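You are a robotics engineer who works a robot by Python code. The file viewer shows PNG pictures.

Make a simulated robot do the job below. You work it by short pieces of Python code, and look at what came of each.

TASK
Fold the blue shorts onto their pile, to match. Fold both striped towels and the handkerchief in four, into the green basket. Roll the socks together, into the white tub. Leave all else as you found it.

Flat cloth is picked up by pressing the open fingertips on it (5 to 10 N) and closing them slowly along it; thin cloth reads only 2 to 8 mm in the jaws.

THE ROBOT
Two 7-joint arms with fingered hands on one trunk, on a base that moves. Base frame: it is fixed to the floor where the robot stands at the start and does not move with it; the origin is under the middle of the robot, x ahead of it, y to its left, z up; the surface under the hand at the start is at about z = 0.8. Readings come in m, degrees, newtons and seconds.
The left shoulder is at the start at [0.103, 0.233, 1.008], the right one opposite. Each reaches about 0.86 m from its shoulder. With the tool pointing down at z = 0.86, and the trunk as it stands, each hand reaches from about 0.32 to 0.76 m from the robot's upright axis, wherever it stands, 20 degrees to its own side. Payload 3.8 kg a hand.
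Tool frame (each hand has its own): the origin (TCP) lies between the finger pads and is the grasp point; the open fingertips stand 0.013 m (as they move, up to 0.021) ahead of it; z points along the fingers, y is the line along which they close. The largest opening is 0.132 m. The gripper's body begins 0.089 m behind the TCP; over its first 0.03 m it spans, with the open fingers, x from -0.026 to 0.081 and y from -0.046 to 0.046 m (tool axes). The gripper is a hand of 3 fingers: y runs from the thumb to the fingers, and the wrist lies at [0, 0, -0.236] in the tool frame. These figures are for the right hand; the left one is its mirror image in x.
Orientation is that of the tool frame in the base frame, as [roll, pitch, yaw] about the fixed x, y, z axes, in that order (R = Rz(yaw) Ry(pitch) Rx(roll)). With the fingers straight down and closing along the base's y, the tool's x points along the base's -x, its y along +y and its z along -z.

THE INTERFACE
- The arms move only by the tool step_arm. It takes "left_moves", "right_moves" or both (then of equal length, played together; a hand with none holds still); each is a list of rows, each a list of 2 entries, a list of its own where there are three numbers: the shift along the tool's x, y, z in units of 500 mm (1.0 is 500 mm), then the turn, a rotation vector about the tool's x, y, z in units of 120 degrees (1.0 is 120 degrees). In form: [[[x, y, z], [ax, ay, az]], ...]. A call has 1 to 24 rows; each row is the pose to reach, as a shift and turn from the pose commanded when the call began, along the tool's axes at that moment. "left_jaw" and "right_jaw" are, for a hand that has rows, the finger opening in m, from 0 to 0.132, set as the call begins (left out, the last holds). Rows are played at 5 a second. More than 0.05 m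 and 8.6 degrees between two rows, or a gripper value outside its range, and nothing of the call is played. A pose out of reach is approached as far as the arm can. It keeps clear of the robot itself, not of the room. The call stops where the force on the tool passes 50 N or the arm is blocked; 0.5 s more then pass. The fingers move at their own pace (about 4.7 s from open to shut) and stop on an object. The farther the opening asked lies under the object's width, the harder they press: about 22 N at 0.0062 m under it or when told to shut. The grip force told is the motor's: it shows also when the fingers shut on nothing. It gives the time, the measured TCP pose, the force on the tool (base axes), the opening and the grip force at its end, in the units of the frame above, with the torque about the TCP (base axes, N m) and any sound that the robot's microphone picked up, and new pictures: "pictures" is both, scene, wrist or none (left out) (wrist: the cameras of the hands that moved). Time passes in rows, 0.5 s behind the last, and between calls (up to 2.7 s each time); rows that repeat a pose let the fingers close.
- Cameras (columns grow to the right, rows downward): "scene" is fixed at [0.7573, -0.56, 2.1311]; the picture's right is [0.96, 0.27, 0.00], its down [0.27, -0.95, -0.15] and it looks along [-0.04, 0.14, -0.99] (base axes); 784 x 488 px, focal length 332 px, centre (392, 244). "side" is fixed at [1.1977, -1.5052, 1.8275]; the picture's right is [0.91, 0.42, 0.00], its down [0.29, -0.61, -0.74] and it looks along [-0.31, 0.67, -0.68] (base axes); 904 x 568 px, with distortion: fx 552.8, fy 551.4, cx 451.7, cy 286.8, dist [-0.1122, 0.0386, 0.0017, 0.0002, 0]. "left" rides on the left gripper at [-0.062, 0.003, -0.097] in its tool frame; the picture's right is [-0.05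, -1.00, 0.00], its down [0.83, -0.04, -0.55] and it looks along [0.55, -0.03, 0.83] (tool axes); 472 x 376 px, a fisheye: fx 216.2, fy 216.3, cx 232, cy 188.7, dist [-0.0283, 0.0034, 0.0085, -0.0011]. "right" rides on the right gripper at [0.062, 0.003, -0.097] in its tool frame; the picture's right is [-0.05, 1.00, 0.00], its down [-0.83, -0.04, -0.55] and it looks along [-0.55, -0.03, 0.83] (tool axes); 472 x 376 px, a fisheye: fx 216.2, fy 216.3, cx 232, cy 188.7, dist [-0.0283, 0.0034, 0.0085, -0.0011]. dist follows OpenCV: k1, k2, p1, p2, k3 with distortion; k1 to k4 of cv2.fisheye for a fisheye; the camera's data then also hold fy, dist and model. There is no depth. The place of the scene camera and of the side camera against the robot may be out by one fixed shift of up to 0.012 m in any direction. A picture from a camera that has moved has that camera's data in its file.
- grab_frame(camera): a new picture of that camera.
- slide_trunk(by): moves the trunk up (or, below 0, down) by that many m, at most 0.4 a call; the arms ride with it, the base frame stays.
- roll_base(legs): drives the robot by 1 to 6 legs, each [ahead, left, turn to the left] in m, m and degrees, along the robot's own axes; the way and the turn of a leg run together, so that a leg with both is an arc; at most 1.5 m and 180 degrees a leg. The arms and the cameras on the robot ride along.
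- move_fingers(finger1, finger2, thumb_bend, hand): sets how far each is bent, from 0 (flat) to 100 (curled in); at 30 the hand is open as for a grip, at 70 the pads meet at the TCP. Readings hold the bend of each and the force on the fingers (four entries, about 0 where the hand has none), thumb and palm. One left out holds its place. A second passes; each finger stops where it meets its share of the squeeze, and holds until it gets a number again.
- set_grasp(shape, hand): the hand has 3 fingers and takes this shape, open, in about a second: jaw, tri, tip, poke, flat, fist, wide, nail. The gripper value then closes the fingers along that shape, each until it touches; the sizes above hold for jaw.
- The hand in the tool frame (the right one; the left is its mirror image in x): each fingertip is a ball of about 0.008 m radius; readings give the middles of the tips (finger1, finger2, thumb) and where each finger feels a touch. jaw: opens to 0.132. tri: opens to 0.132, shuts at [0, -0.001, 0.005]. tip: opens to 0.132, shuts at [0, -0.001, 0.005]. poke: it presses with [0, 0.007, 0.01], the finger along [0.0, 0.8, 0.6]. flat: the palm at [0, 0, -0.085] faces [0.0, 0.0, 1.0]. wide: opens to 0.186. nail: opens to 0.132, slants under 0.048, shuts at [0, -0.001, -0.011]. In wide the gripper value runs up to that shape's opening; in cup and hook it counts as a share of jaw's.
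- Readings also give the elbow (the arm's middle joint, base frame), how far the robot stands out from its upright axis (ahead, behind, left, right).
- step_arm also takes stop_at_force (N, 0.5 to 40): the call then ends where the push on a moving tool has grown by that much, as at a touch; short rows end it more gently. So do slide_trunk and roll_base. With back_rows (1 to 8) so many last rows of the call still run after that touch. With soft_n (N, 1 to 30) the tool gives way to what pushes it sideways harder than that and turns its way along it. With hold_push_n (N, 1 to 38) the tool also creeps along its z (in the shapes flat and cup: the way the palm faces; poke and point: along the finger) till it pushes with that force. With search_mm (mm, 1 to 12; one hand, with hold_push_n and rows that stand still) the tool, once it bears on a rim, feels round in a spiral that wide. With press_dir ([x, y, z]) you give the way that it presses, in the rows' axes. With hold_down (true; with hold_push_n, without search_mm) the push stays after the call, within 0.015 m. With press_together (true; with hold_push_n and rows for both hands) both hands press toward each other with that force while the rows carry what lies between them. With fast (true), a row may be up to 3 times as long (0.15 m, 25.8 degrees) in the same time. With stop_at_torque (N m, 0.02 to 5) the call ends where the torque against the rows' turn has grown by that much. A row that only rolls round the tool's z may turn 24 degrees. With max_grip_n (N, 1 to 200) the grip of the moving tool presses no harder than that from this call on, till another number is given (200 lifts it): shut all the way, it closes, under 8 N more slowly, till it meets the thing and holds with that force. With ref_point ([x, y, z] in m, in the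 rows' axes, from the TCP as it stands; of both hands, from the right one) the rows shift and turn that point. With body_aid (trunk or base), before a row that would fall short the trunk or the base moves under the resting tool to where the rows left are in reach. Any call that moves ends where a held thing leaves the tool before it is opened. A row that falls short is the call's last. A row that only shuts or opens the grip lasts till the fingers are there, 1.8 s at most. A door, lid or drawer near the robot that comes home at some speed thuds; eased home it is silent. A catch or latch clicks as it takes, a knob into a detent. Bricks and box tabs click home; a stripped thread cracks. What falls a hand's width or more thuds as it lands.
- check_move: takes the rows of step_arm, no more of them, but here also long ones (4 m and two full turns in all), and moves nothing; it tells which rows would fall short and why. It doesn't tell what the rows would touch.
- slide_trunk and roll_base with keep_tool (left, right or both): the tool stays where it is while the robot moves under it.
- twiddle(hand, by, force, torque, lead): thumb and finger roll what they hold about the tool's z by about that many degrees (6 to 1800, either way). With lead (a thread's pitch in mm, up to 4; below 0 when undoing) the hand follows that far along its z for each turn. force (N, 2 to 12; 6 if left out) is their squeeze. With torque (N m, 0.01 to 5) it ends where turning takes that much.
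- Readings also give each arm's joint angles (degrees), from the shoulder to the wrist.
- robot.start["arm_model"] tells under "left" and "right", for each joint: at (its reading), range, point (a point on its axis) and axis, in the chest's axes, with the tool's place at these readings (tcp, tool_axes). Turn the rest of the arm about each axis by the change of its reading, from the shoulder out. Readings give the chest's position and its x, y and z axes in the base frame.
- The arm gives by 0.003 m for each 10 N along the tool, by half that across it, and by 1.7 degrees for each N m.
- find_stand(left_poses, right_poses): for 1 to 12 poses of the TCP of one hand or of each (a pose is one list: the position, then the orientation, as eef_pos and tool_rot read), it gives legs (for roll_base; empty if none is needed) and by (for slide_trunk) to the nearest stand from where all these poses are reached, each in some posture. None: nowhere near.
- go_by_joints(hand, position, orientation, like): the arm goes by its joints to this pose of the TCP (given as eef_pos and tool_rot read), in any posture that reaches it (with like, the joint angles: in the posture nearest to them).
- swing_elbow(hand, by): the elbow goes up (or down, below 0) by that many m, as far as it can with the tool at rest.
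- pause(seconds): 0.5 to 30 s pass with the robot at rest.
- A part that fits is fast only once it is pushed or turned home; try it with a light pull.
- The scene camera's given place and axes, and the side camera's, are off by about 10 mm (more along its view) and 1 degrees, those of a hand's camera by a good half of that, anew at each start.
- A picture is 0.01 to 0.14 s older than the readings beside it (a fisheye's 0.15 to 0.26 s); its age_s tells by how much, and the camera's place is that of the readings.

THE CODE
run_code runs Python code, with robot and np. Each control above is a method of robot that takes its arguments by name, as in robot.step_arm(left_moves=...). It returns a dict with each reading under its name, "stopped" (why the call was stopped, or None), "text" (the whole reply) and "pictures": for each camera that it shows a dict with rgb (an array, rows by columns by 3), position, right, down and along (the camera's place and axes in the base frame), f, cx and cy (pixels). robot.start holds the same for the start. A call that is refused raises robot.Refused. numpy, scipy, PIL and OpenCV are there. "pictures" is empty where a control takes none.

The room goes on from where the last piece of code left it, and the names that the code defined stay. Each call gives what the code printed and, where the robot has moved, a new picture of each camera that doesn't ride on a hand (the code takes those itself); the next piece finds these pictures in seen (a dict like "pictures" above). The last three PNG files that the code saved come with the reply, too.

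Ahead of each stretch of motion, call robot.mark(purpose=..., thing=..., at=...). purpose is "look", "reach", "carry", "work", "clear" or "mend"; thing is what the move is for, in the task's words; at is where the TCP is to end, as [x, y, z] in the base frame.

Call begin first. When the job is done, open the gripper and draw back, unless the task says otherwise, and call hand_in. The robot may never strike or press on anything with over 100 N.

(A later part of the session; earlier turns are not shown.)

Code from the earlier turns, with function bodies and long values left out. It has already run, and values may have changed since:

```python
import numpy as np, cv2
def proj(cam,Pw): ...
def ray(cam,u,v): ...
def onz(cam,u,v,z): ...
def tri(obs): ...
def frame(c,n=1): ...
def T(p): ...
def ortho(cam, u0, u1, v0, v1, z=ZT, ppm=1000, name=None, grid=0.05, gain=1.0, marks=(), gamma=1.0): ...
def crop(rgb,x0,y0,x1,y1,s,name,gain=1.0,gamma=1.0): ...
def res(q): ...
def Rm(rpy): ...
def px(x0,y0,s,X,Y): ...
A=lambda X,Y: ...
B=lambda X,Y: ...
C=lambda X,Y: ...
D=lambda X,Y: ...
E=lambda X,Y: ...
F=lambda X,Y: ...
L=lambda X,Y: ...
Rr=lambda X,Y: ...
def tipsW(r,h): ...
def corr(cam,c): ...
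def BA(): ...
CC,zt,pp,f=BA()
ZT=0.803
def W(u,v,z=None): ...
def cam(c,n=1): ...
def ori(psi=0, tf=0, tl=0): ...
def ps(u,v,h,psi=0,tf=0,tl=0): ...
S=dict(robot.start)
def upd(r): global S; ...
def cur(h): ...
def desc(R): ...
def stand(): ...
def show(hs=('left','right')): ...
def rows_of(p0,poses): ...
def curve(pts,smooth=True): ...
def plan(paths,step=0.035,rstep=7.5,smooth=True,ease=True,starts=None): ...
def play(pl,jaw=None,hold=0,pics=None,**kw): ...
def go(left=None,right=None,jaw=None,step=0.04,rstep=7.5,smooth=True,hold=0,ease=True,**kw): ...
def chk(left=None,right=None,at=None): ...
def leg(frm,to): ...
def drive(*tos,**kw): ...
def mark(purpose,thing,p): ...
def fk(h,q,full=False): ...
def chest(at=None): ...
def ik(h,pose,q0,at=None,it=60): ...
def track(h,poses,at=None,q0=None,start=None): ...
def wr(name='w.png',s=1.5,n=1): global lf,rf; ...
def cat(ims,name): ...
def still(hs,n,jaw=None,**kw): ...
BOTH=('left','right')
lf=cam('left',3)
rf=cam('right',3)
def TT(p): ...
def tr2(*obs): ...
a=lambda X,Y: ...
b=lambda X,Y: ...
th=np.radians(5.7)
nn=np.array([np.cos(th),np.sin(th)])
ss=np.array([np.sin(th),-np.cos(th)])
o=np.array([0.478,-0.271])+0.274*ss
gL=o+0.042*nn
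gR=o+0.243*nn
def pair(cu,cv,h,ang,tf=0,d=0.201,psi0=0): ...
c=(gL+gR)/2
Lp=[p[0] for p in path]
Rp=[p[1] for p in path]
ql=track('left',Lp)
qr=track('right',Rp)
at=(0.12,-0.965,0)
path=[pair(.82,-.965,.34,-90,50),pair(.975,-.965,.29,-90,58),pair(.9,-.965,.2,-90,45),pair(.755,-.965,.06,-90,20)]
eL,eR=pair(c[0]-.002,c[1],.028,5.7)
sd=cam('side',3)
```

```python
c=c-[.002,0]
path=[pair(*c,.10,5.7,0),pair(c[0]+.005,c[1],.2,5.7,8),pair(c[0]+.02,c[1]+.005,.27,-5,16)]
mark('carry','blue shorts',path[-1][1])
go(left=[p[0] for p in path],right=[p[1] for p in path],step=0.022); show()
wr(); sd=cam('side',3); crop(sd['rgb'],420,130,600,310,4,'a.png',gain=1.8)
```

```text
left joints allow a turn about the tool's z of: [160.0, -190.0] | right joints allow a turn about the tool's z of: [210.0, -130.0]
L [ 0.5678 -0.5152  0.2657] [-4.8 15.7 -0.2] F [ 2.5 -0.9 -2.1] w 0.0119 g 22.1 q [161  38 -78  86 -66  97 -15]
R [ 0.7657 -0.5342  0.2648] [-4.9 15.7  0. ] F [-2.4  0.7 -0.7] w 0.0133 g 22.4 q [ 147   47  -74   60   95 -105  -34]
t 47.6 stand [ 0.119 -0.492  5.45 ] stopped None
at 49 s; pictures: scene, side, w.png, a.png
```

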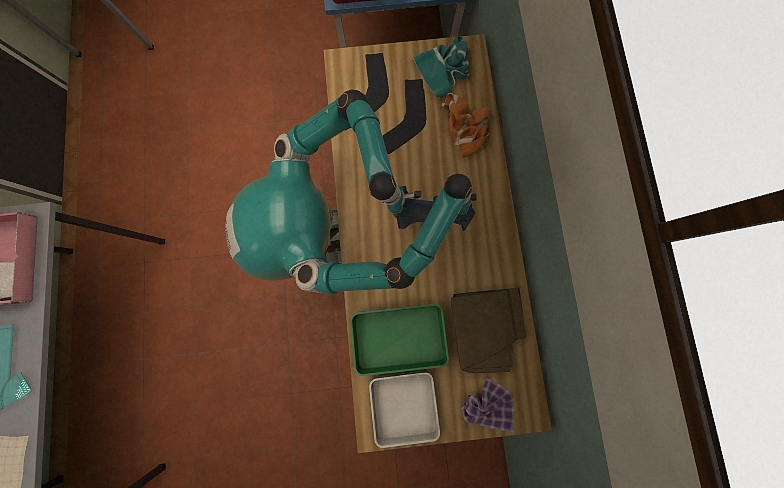

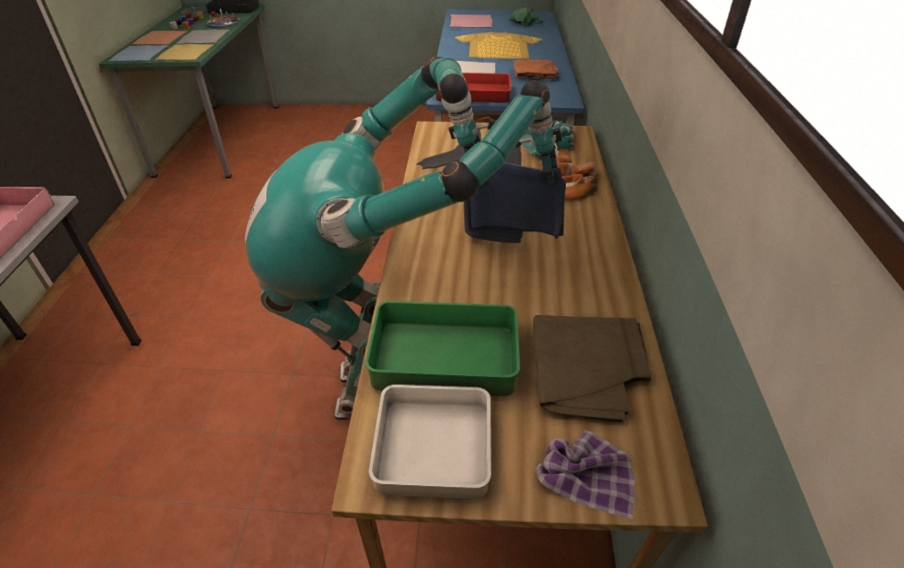

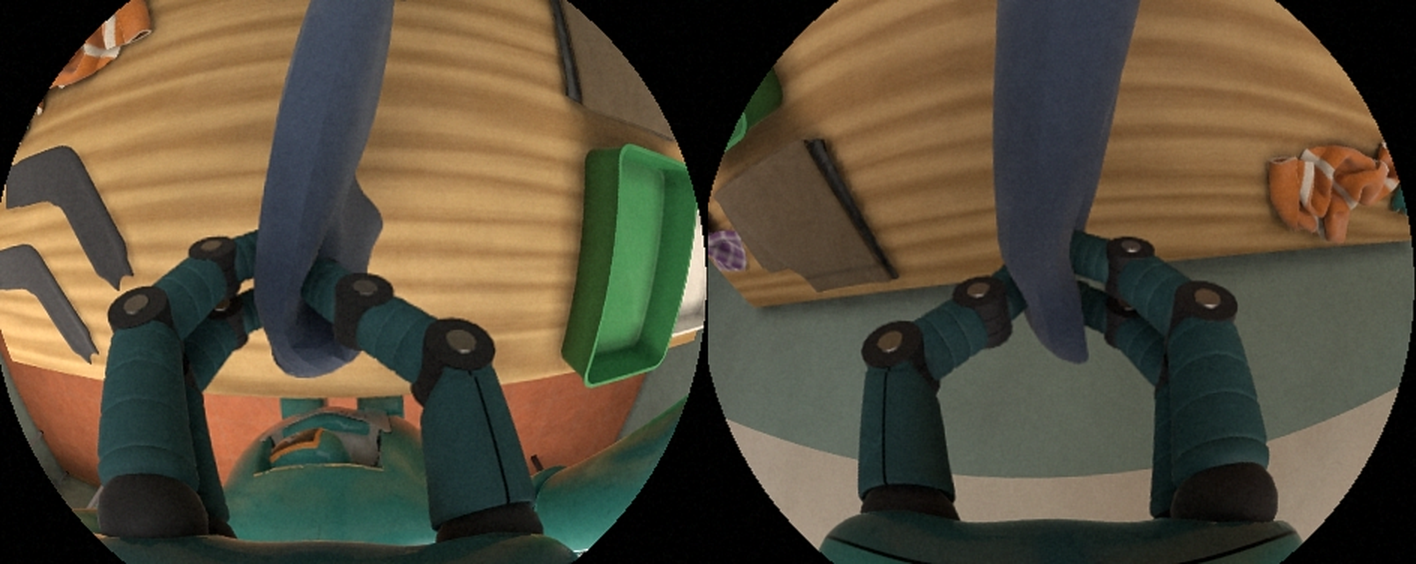

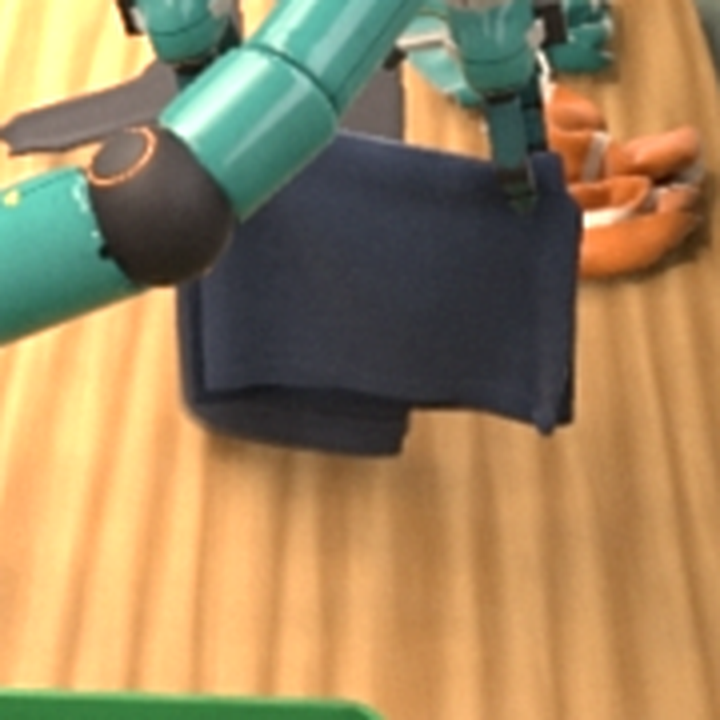

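```python
def poff(h):
    t=np.array(S[h+'_fingertips']); return ((t[0,1]+t[1,1])/2+t[2,1])/2
OFF={h:poff(h) for h in BOTH}; print(OFF)
def tcp_of(h,pose,k=1.): return (pose[0]-k*OFF[h]*pose[1][:,1],pose[1])
def pair2(cu,cv,h,ang,tf=0,d=0.2,k=1.,psi0=0):
    a,b=pair(cu,cv,h,ang,tf,d,psi0); return tcp_of('left',a,k),tcp_of('right',b,k)
path=[pair2(.72,-.51,.335,-35,30,k=.4),pair2(.78,-.50,.36,-62,42,k=.8),pair2(.83,-.50,.365,-84.5,52)]
mark('carry','blue shorts',ps(.96,-1.067,.3))
go(left=[p[0] for p in path],right=[p[1] for p in path],step=0.025,rstep=5); show()
drive((0.118,-0.965,0)); show()
wr(); sd=cam('side',3); sc=cam('scene',3); crop(sd['rgb'],480,190,720,430,3,'a.png',gain=1.8)
```

```text
{'left': np.float64(0.016325), 'right': np.float64(-0.00285)}
left joints allow a turn about the tool's z of: [50.0, -320.0] | right joints allow a turn about the tool's z of: [130.0, -220.0]
L [ 0.8097 -0.4038  0.3518] [-84.8  51.8   0. ] F [-0.7 -1.1 -0.6] w 0.0116 g 22.3 q [ 153   46  -80   72 -104   79 -119]
R [ 0.8417 -0.5993  0.3672] [-84.4  52.1  -0.3] F [ 0.8  0.9 -1.4] w 0.0122 g 22.0 q [150  61 -76  76  72 -85  46]
t 53.6 stand [ 0.119 -0.492  5.45 ] stopped None
L [ 0.8145 -0.9451  0.3519] [-90.1  51.6  -4.8] F [-0.5 -1.3 -0.8] w 0.0116 g 21.6 q [ 153   46  -80   72 -104   79 -119]
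R [ 0.8273 -1.143   0.3675] [-89.9  51.8  -4.8] F [ 0.8  1.1 -1.2] w 0.0122 g 22.1 q [150  61 -76  76  72 -85  46]
t 58.7 stand [ 0.119 -0.965  0.15 ] stopped None
at 61 s; pictures: scene, side, w.png, a.png
```

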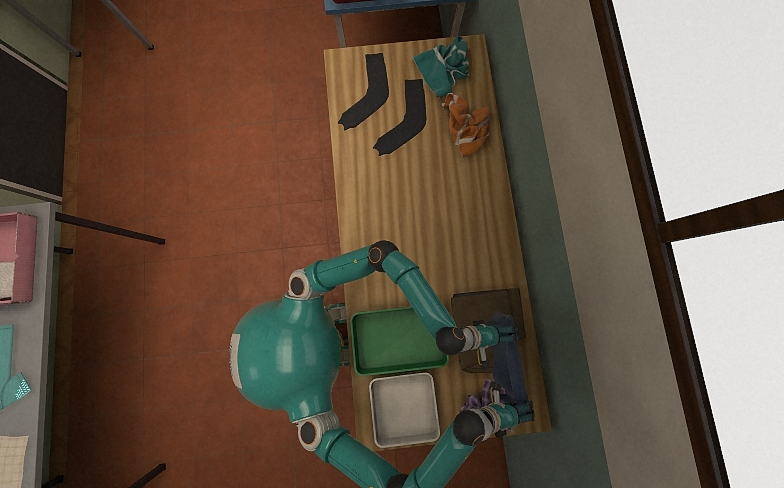

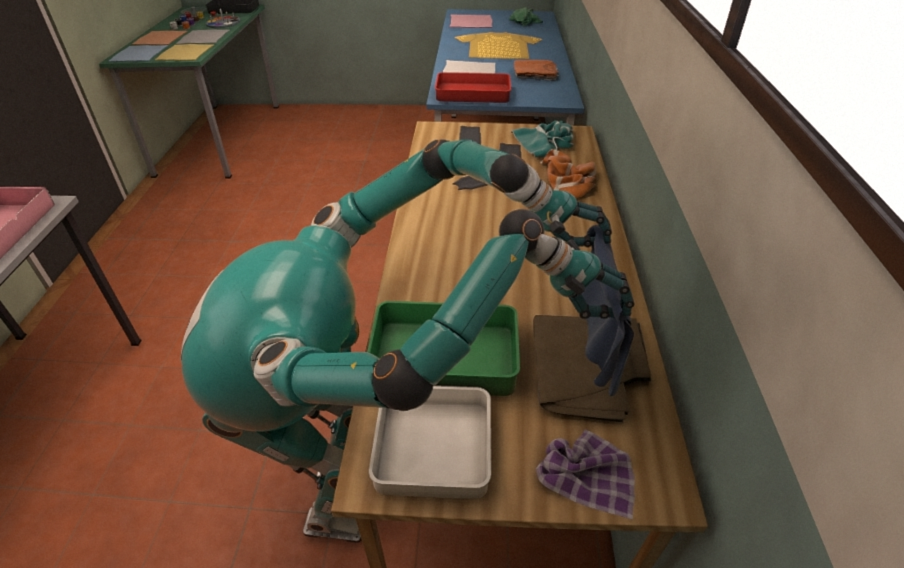

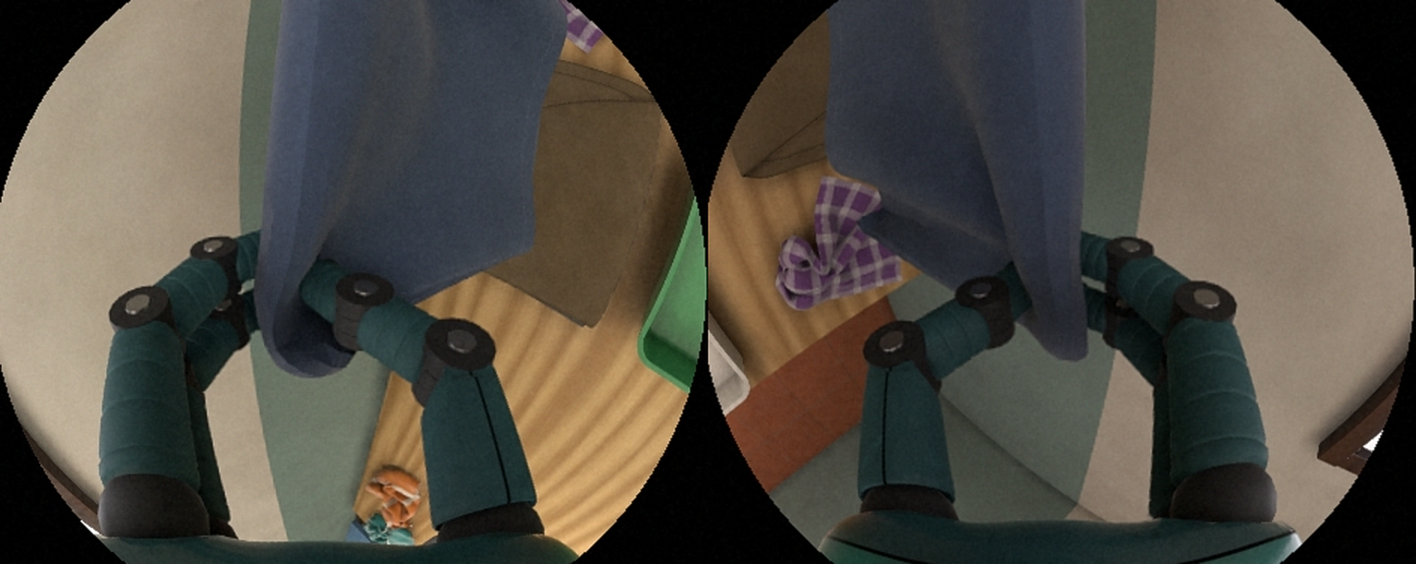

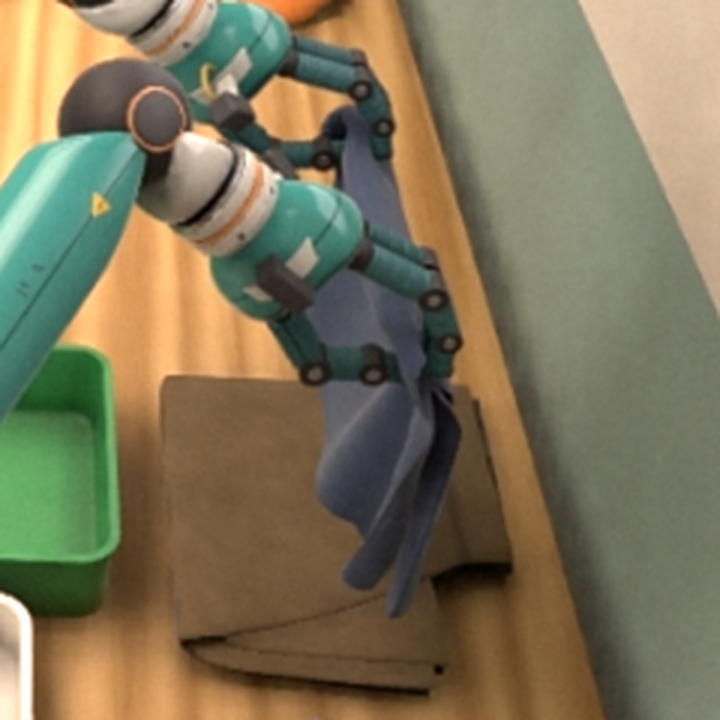

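```python
vc=-0.9665
p1=[pair2(.92,-.995,.345,-90,60),pair2(.998,vc,.305,-90,68)]
p2=[pair2(.982,vc,.25,-90,63),pair2(.945,vc,.195,-90,55),pair2(.87,vc,.14,-90,42),pair2(.795,vc,.10,-90,28)]
for h,i in(('left',0),('right',1)):track(h,[p[i] for p in p1+p2])
mark('carry','blue shorts',p2[-1][1])
go(left=[p[0] for p in p1+p2],right=[p[1] for p in p1+p2],step=0.022,rstep=5); show()
wr(); sd=cam('side',3); sc=cam('scene',3); cat([crop(sd['rgb'],490,250,700,450,3.5,'a.png',gain=1.9),ortho(sc,0.62,1.07,-1.2,-0.75,z=ZT+.035,ppm=1550,gain=2)],'a.png')
```

```text
l [ 0.912 -0.895  0.331] [-90.  60.  -0.] [ 147   44  -84   60 -114   66 -126] OK
l [ 0.992 -0.866  0.29 ] [-90.  68.  -0.] [ 139   39  -85   46 -121   49 -128] OK
l [ 0.975 -0.866  0.235] [-90.  63.  -0.] [ 137   43  -86   56 -122   53 -123] OK
l [ 0.936 -0.866  0.182] [-90.  55.   0.] [ 135   47  -87   67 -119   59 -119] OK
l [ 0.858 -0.867  0.129] [-90.  42.  -0.] [ 134   53  -86   82 -110   69 -116] OK
l [ 0.781 -0.866  0.092] [-90.  28.   0.] [ 133   56  -85   91  -99   77 -114] OK
r [ 0.921 -1.095  0.347] [-90.  60.  -0.] [144  50 -77  59  65 -67  46] OK
r [ 0.999 -1.066  0.308] [-90.  68.  -0.] [139  37 -79  39  58 -50  45] OK
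r [ 0.983 -1.066  0.253] [-90.  63.  -0.] [135  41 -80  50  57 -54  51] OK
r [ 0.947 -1.066  0.197] [-90.  55.   0.] [133  46 -80  62  60 -61  55] OK
r [ 0.872 -1.067  0.142] [-90.  42.  -0.] [131  52 -79  77  68 -72  59] OK
r [ 0.798 -1.066  0.101] [-90.  28.   0.] [129  55 -78  86  78 -81  62] OK
left joints allow a turn about the tool's z of: [50.0, -290.0] | right joints allow a turn about the tool's z of: [110.0, -230.0]
L [ 0.7804 -0.8678  0.0933] [-89.8  27.8  -0.2] F [ 0.  -1.5 -0.3] w 0.0112 g 22.1 q [ 134   56  -85   90  -98   77 -114]
R [ 0.7967 -1.068   0.1022] [-89.9  28.1   0.2] F [ 0.8  1.1 -0.6] w 0.0116 g 22.1 q [130  55 -78  86  79 -81  62]
t 66.9 stand [ 0.119 -0.965  0.15 ] stopped None
at 67 s; pictures: scene, side, w.png, a.png
```

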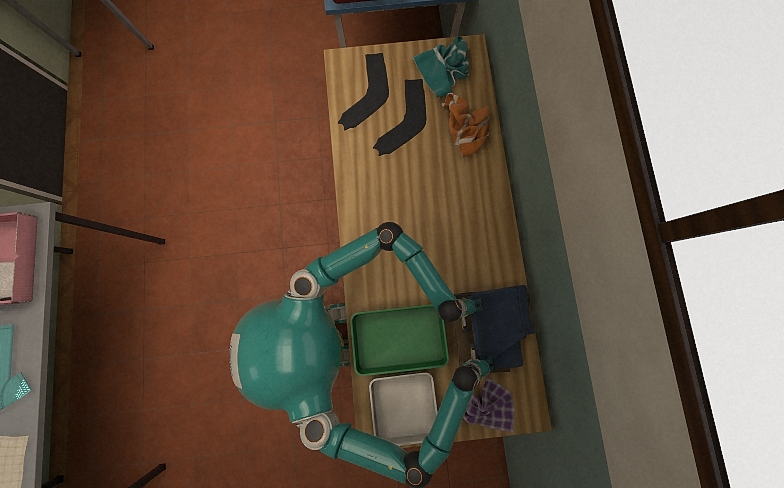

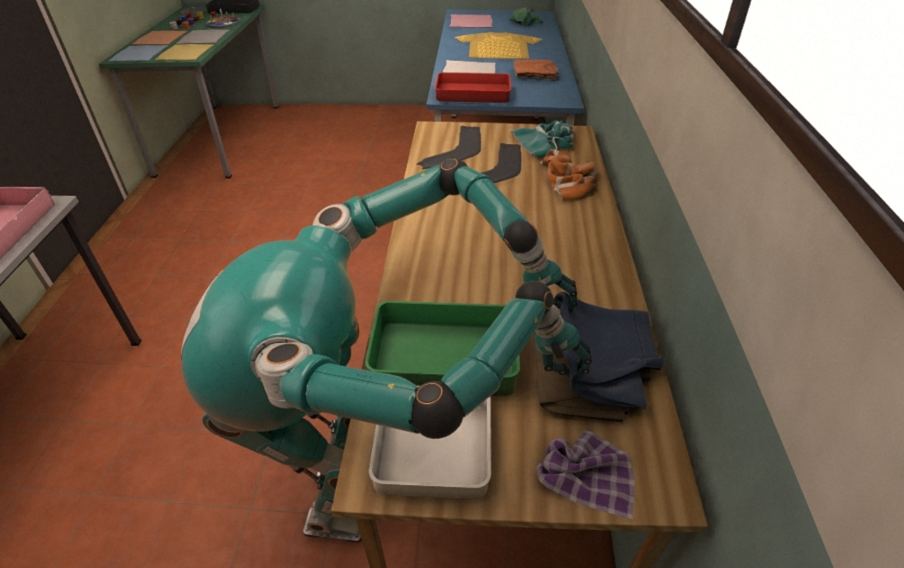

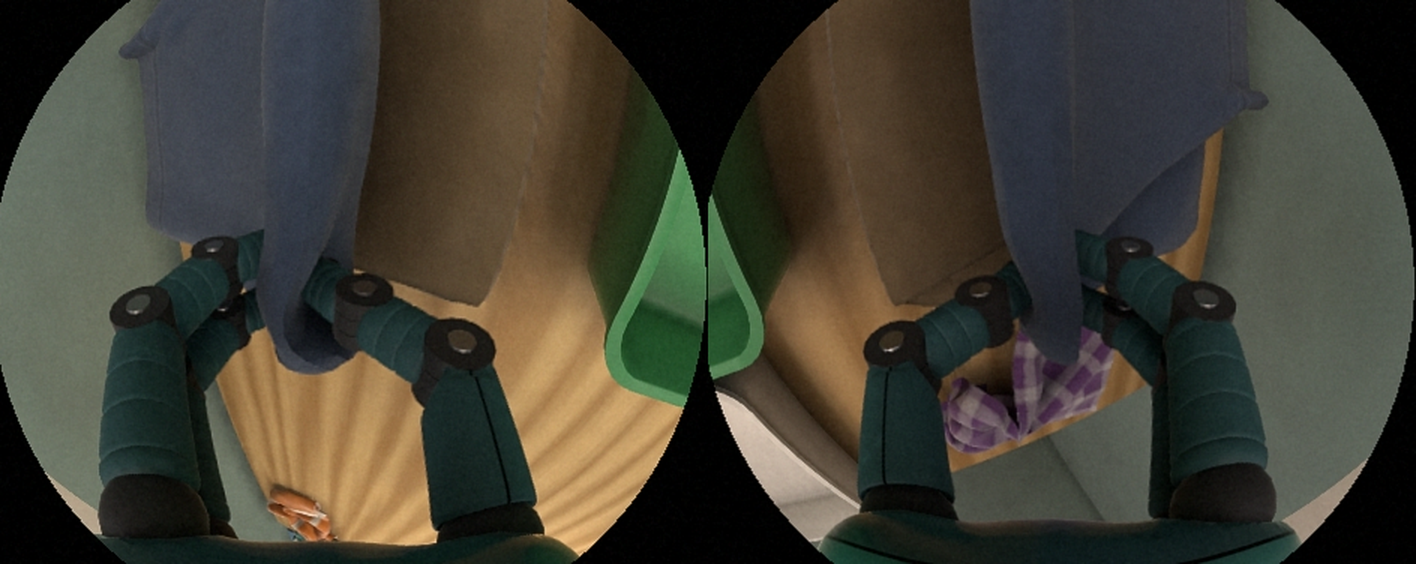

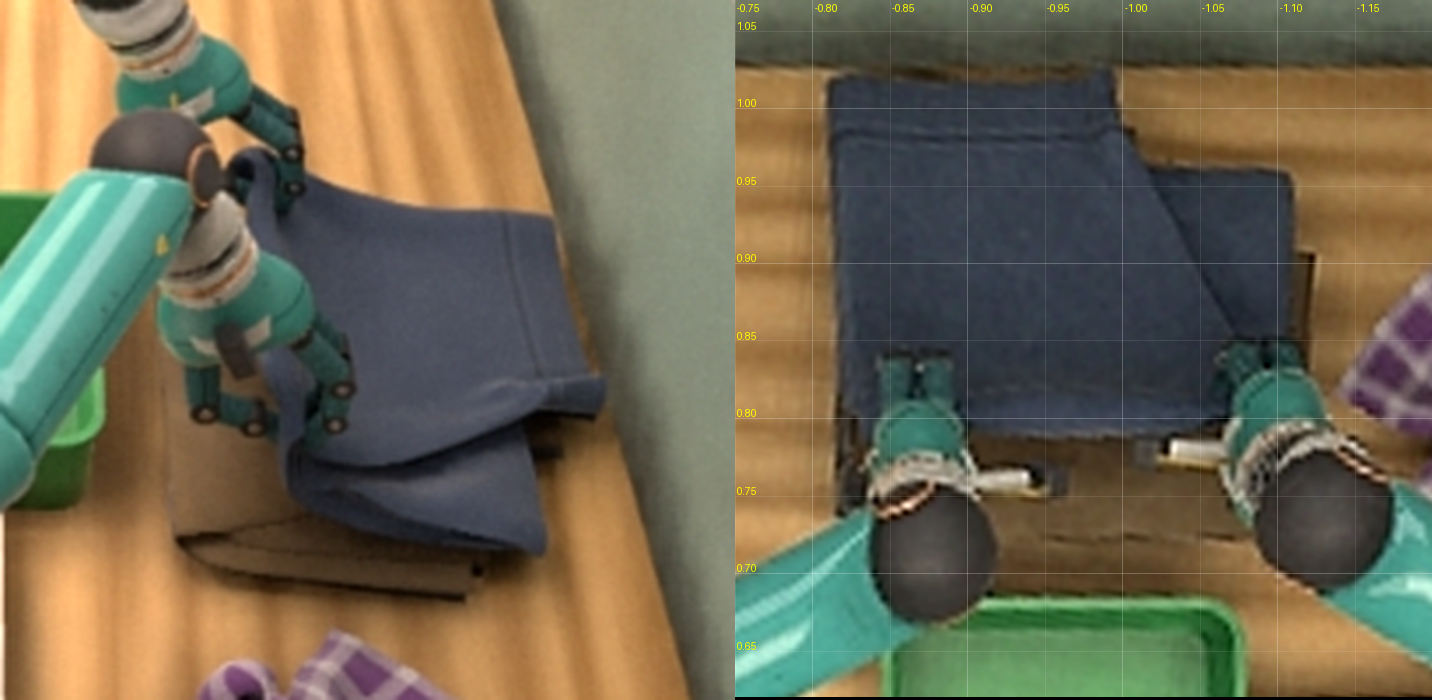

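```python
e=pair2(.762,-.974,.088,-90,22)
mark('carry','blue shorts',e[1])
go(left=e[0],right=e[1],step=0.012); show()
mark('clear','blue shorts',ps(.73,-1.08,.16))
still(BOTH,4,jaw=0.05)
e1=pair2(.745,-.974,.125,-90,20); e2=pair2(.735,-.974,.16,-90,15)
go(left=[e1[0],e2[0]],right=[e1[1],e2[1]],step=0.02); show()
wr(); sd=cam('side',3); sc=cam('scene',3); cat([crop(sd['rgb'],490,250,700,450,3.5,'a.png',gain=1.9),ortho(sc,0.62,1.07,-1.2,-0.75,z=ZT+.035,ppm=1550,gain=2)],'a.png')
```

```text
left joints allow a turn about the tool's z of: [60.0, -280.0] | right joints allow a turn about the tool's z of: [110.0, -230.0]
L [ 0.7468 -0.8739  0.0826] [-90.   22.1   0.2] F [ 0.2 -0.8 -0.2] w 0.0112 g 22.3 q [ 134   56  -84   93  -94   80 -113]
R [ 0.7643 -1.0733  0.0895] [-89.7  21.6  -0. ] F [ 1.1  0.6 -0.4] w 0.0116 g 21.6 q [129  56 -77  89  84 -85  62]
t 68.3 stand [ 0.119 -0.965  0.15 ] stopped None
left joints allow a turn about the tool's z of: [50.0, -290.0] | right joints allow a turn about the tool's z of: [110.0, -230.0]
L [ 0.7187 -0.8742  0.1553] [-89.9  14.9  -0.2] F [-0.2 -0.  -0.1] w 0.051 g 0.0 q [ 140   56  -80   86  -82   92 -118]
R [ 0.7372 -1.0738  0.1609] [-90.1  15.1   0.2] F [ 0.6 -0.2  0. ] w 0.0496 g 0.0 q [136  56 -75  83  94 -95  58]
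t 71.4 stand [ 0.119 -0.965  0.15 ] stopped None
at 71 s; pictures: scene, side, w.png, a.png
```

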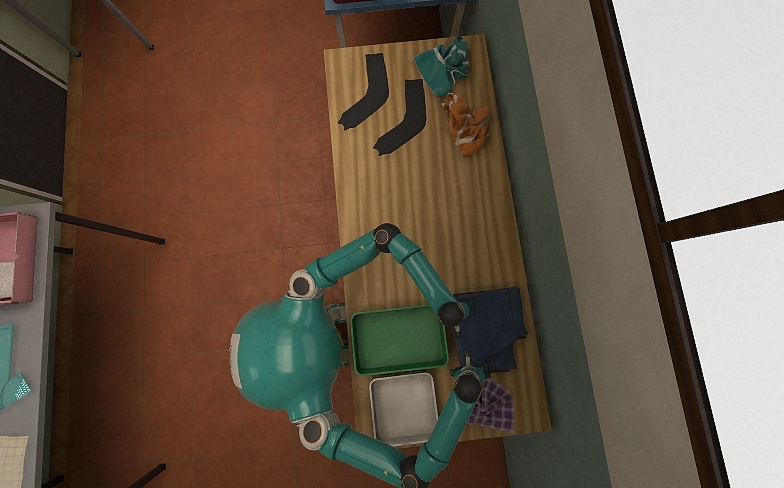

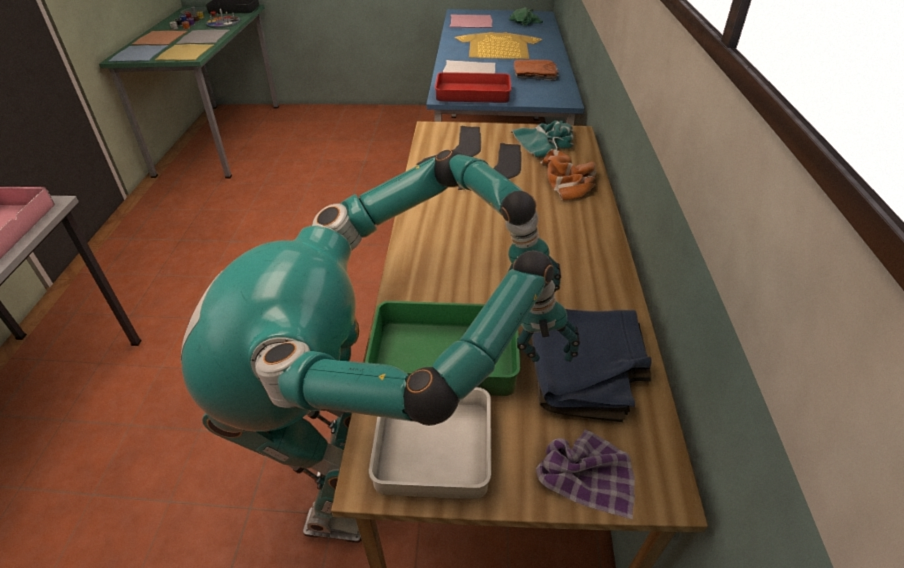

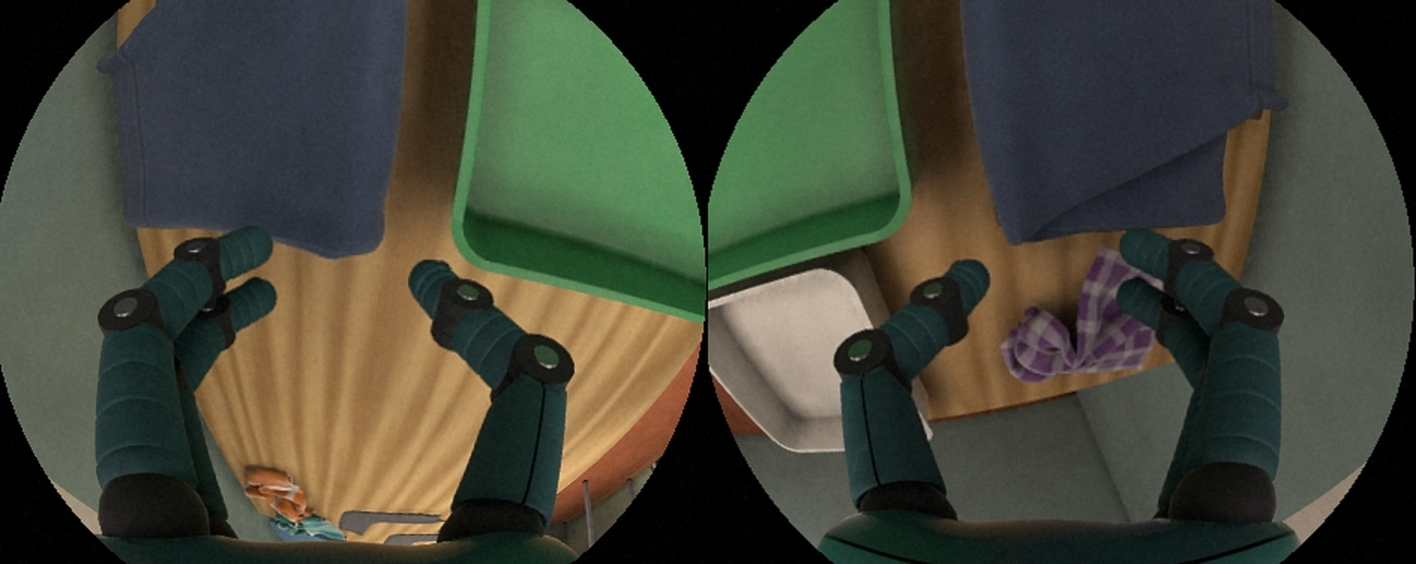

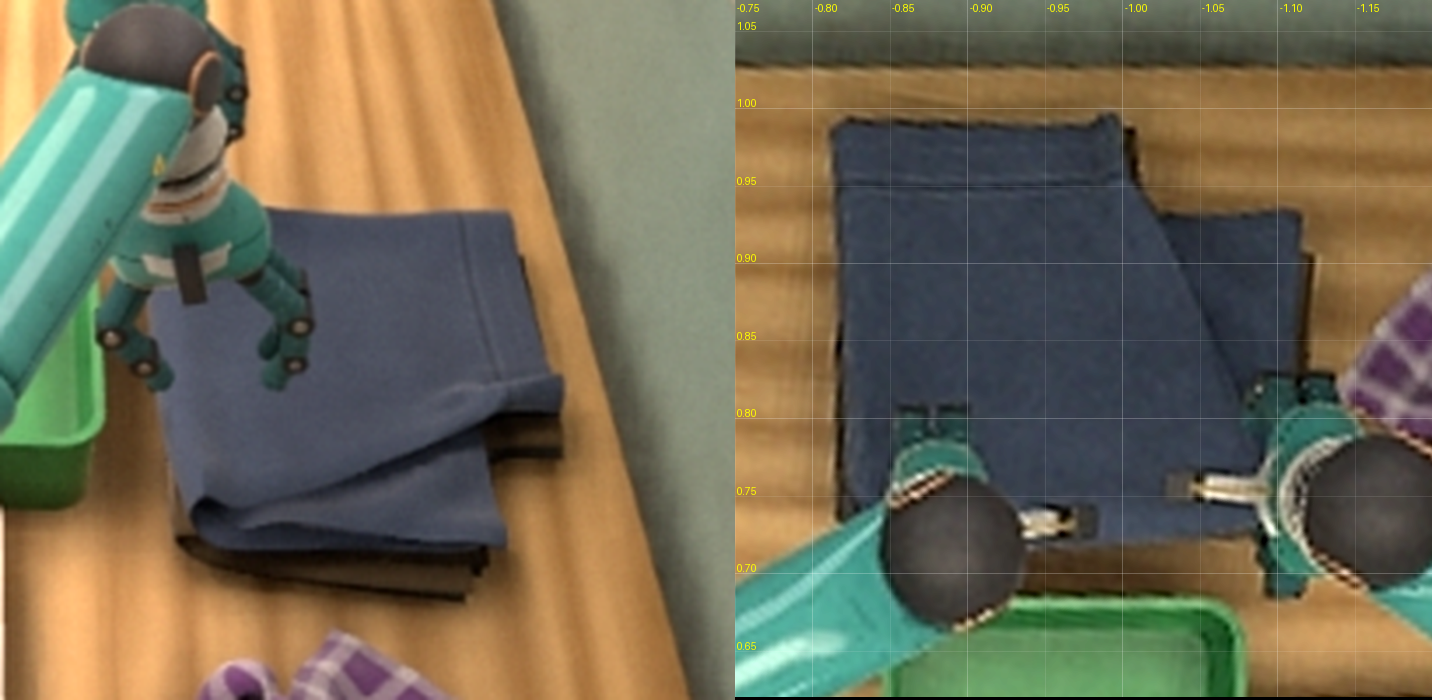

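```python
mark('reach','orange striped towel',ps(.74,-.25,.16))
drive((0.118,-0.14,0)); show()
wr(s=2,n=3); sd=cam('side',4); sc=cam('scene',4)
cat([ortho(lf,0.66,1.05,-0.32,0.34,z=ZT+.02,ppm=1300,gain=1.4),ortho(rf,0.66,1.05,-0.32,0.34,z=ZT+.02,ppm=1300,gain=1.4)],'a.png')
```

```text
L [ 0.7125 -0.0389  0.1553] [-89.4  14.9  -0.1] F [-0.3 -0.2  0.2] w 0.051 g 0.1 q [ 140   56  -80   86  -82   92 -118]
R [ 0.7325 -0.2385  0.1609] [-89.6  15.2   0.2] F [ 0.7 -0.5 -0.2] w 0.0496 g 0.0 q [136  56 -75  83  94 -95  58]
t 78.9 stand [ 0.112 -0.137  0.55 ] stopped None
at 79 s; pictures: scene, side, w.png, a.png
```

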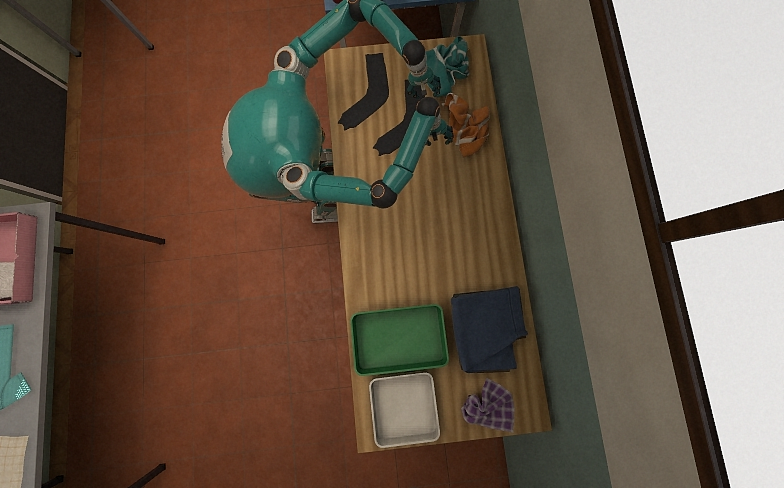

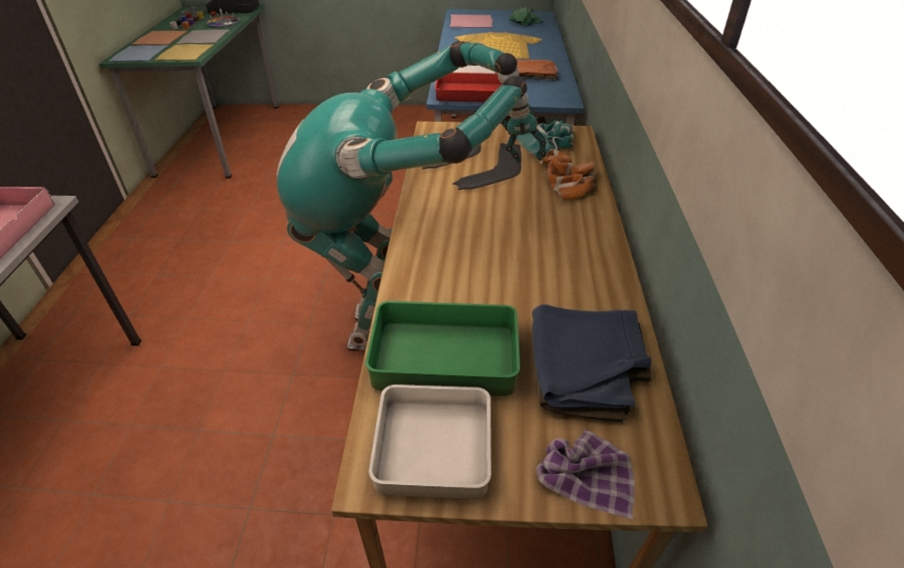

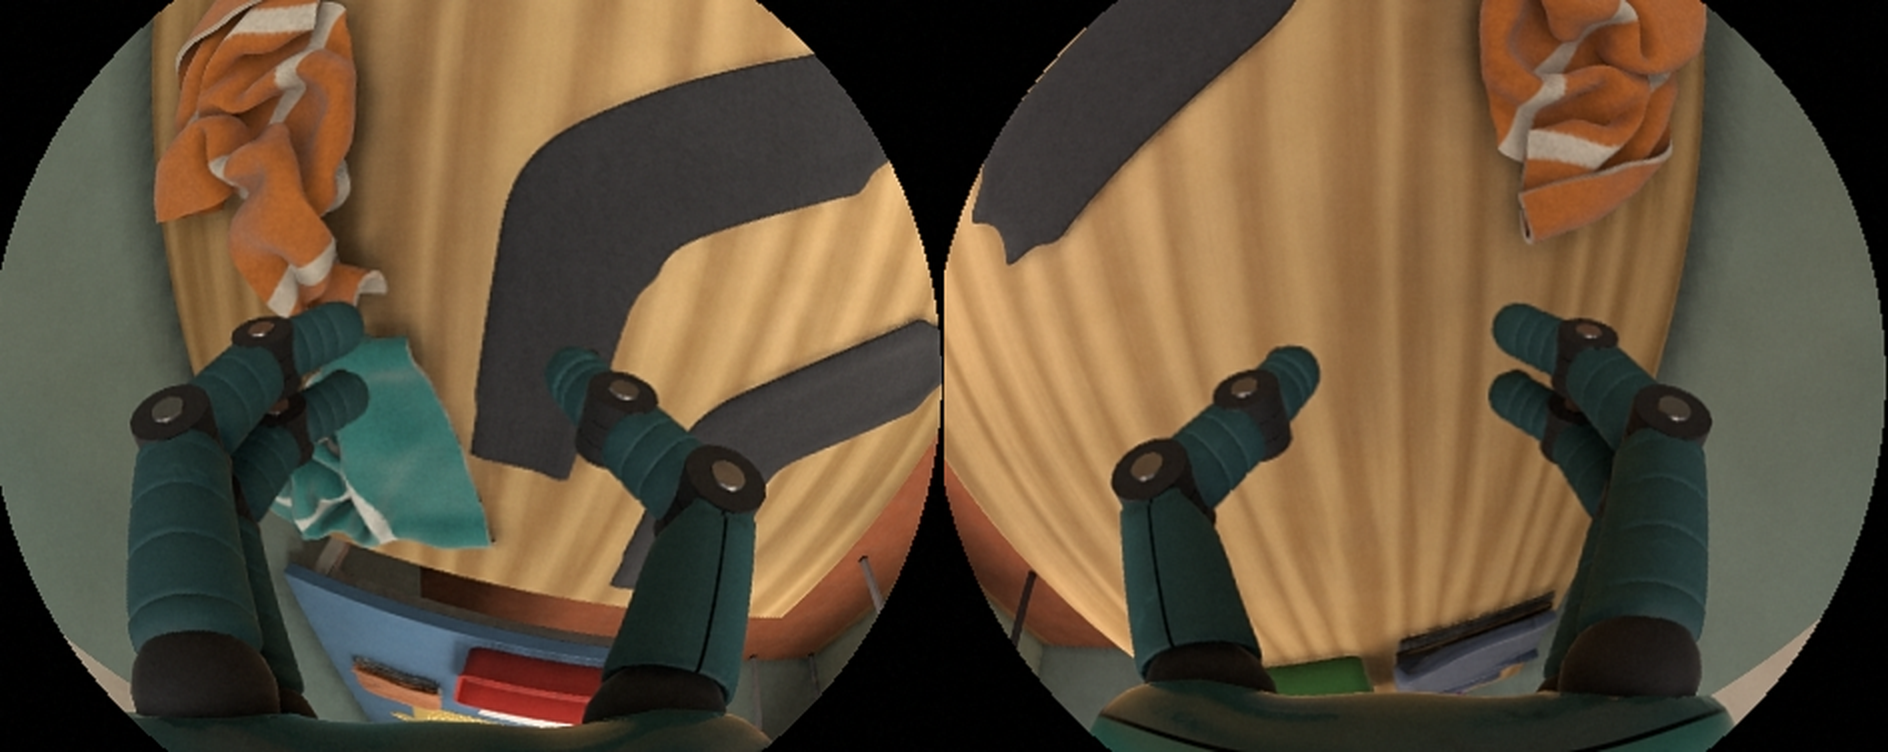

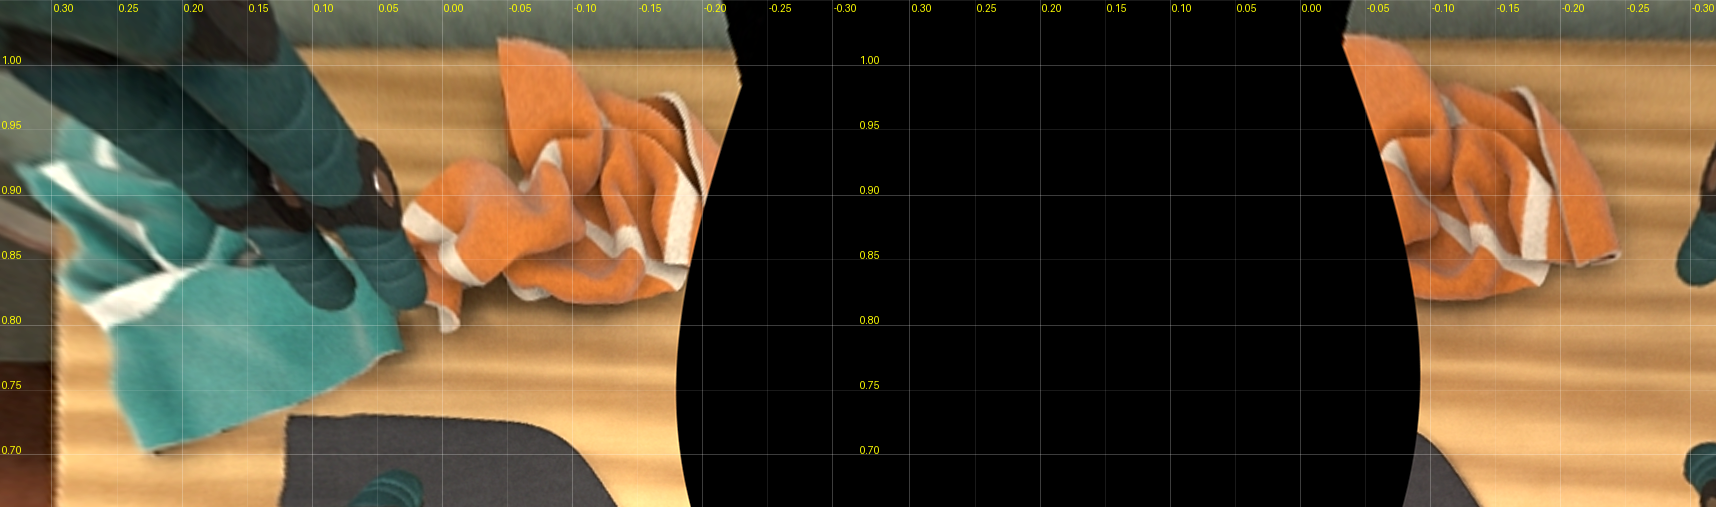

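```python
lf=cam('left',8);rf=cam('right',8);sd=cam('side',10)
cat([crop(lf['rgb'],70,0,205,170,5.5,'a.png',gain=1.6),crop(rf['rgb'],255,0,390,130,6.5,'a.png',gain=1.6)],'a.png')
crop(sd['rgb'],505,112,605,205,10,'b.png',gain=1.6)
```

```text
at 79 s; pictures: a.png, b.png
```

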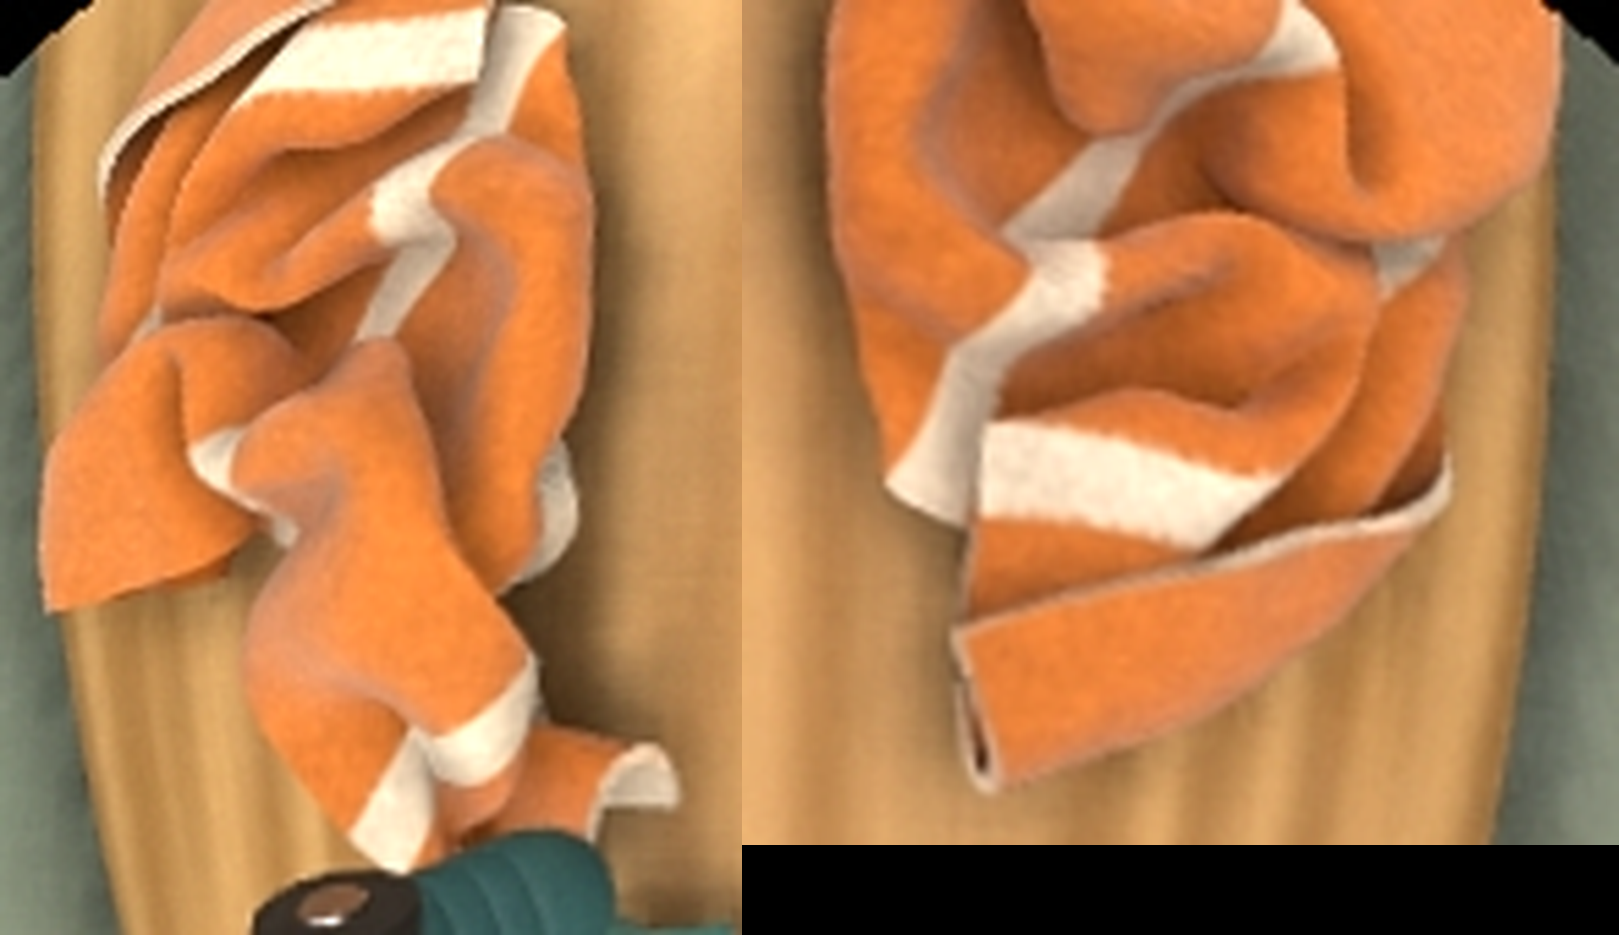

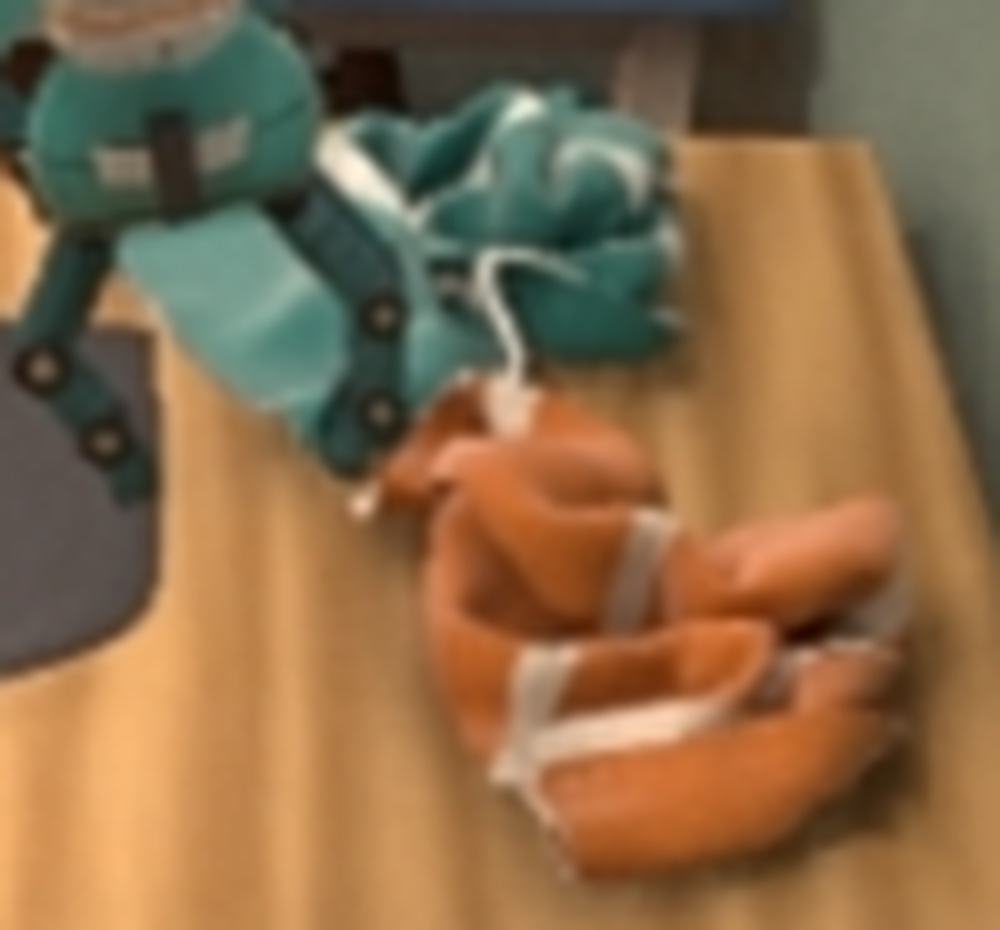

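```python
l=lambda X,Y:(lf,px(70,0,5.5,X,Y)); r_=lambda X,Y:(rf,px(255,0,6.5,X-742,Y)); s_=lambda X,Y:(sd,px(505,112,10,X,Y))
sc0=corr(robot.start['pictures']['scene'],CC['scene']); c_=lambda X,Y:(sc0,px(405,28,9,X,Y))
print('A'); tr2(r_(953,630),s_(545,772)); tr2(r_(953,630),c_(490,1062))
print('fold'); tr2(r_(988,795),s_(570,876),c_(522,1165))
print('stripe1 edge'); tr2(r_(985,423),l(478,83)); tr2(r_(977,513),l(488,8))
print('stripe2 end'); tr2(r_(887,485),l(565,25),s_(493,772))
print('far tip'); tr2(l(48,610),s_(890,500),c_(750,708))
print('B'); tr2(l(678,805),s_(358,515),c_(328,695)); tr2(l(655,745),c_(345,678)); tr2(l(400,870),s_(512,390),c_(455,605))
print('flap edge far');tr2(r_(1447,480),l(105,165))
sc=cam('scene',10); crop(sc['rgb'],432,85,500,162,12,'a.png',gain=1.8)
```

```text
A
[ 0.8463 -0.2125  0.0218] [array([ 1.8, -0.1]), array([-0.6,  0.3])]
[ 0.8415 -0.2104  0.0301] [array([ 1.8, -0.6]), array([-0.5,  0.3])]
fold
[ 0.8576 -0.2514  0.0083] [array([-2.4,  0.4]), array([ 0.8, -0.3]), array([ 0.1, -0.1])]
stripe1 edge
[ 0.8521 -0.1714  0.0154] [array([-0.9,  0.2]), array([-0.9,  0.3])]
[ 0.8491 -0.1897  0.018 ] [array([-0.9,  0.2]), array([-1. ,  0.3])]
stripe2 end
[ 0.8356 -0.1855  0.0057] [array([-1.1,  0.4]), array([-0.6,  0.3]), array([ 0.2, -0.1])]
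far tip
[ 0.9866 -0.0508  0.0419] [array([ 0.3, -0.9]), array([0.2, 0.1]), array([-0.1, -0.4])]
B
[ 0.8031  0.0079 -0.0055] [array([ 1.7, -2.3]), array([0., 0.]), array([ 0.4, -1. ])]
[ 0.7992 -0.0133  0.0289] [array([-2.7,  2.6]), array([-0.6,  1. ])]
[0.8551 0.0127 0.0469] [array([ 0.6, -0.9]), array([ 0.1, -0.1]), array([ 0.1, -0.3])]
flap edge far
[ 0.953  -0.1697  0.042 ] [array([-1.8,  0.1]), array([-1.8,  0.7])]
at 79 s; pictures: a.png
```

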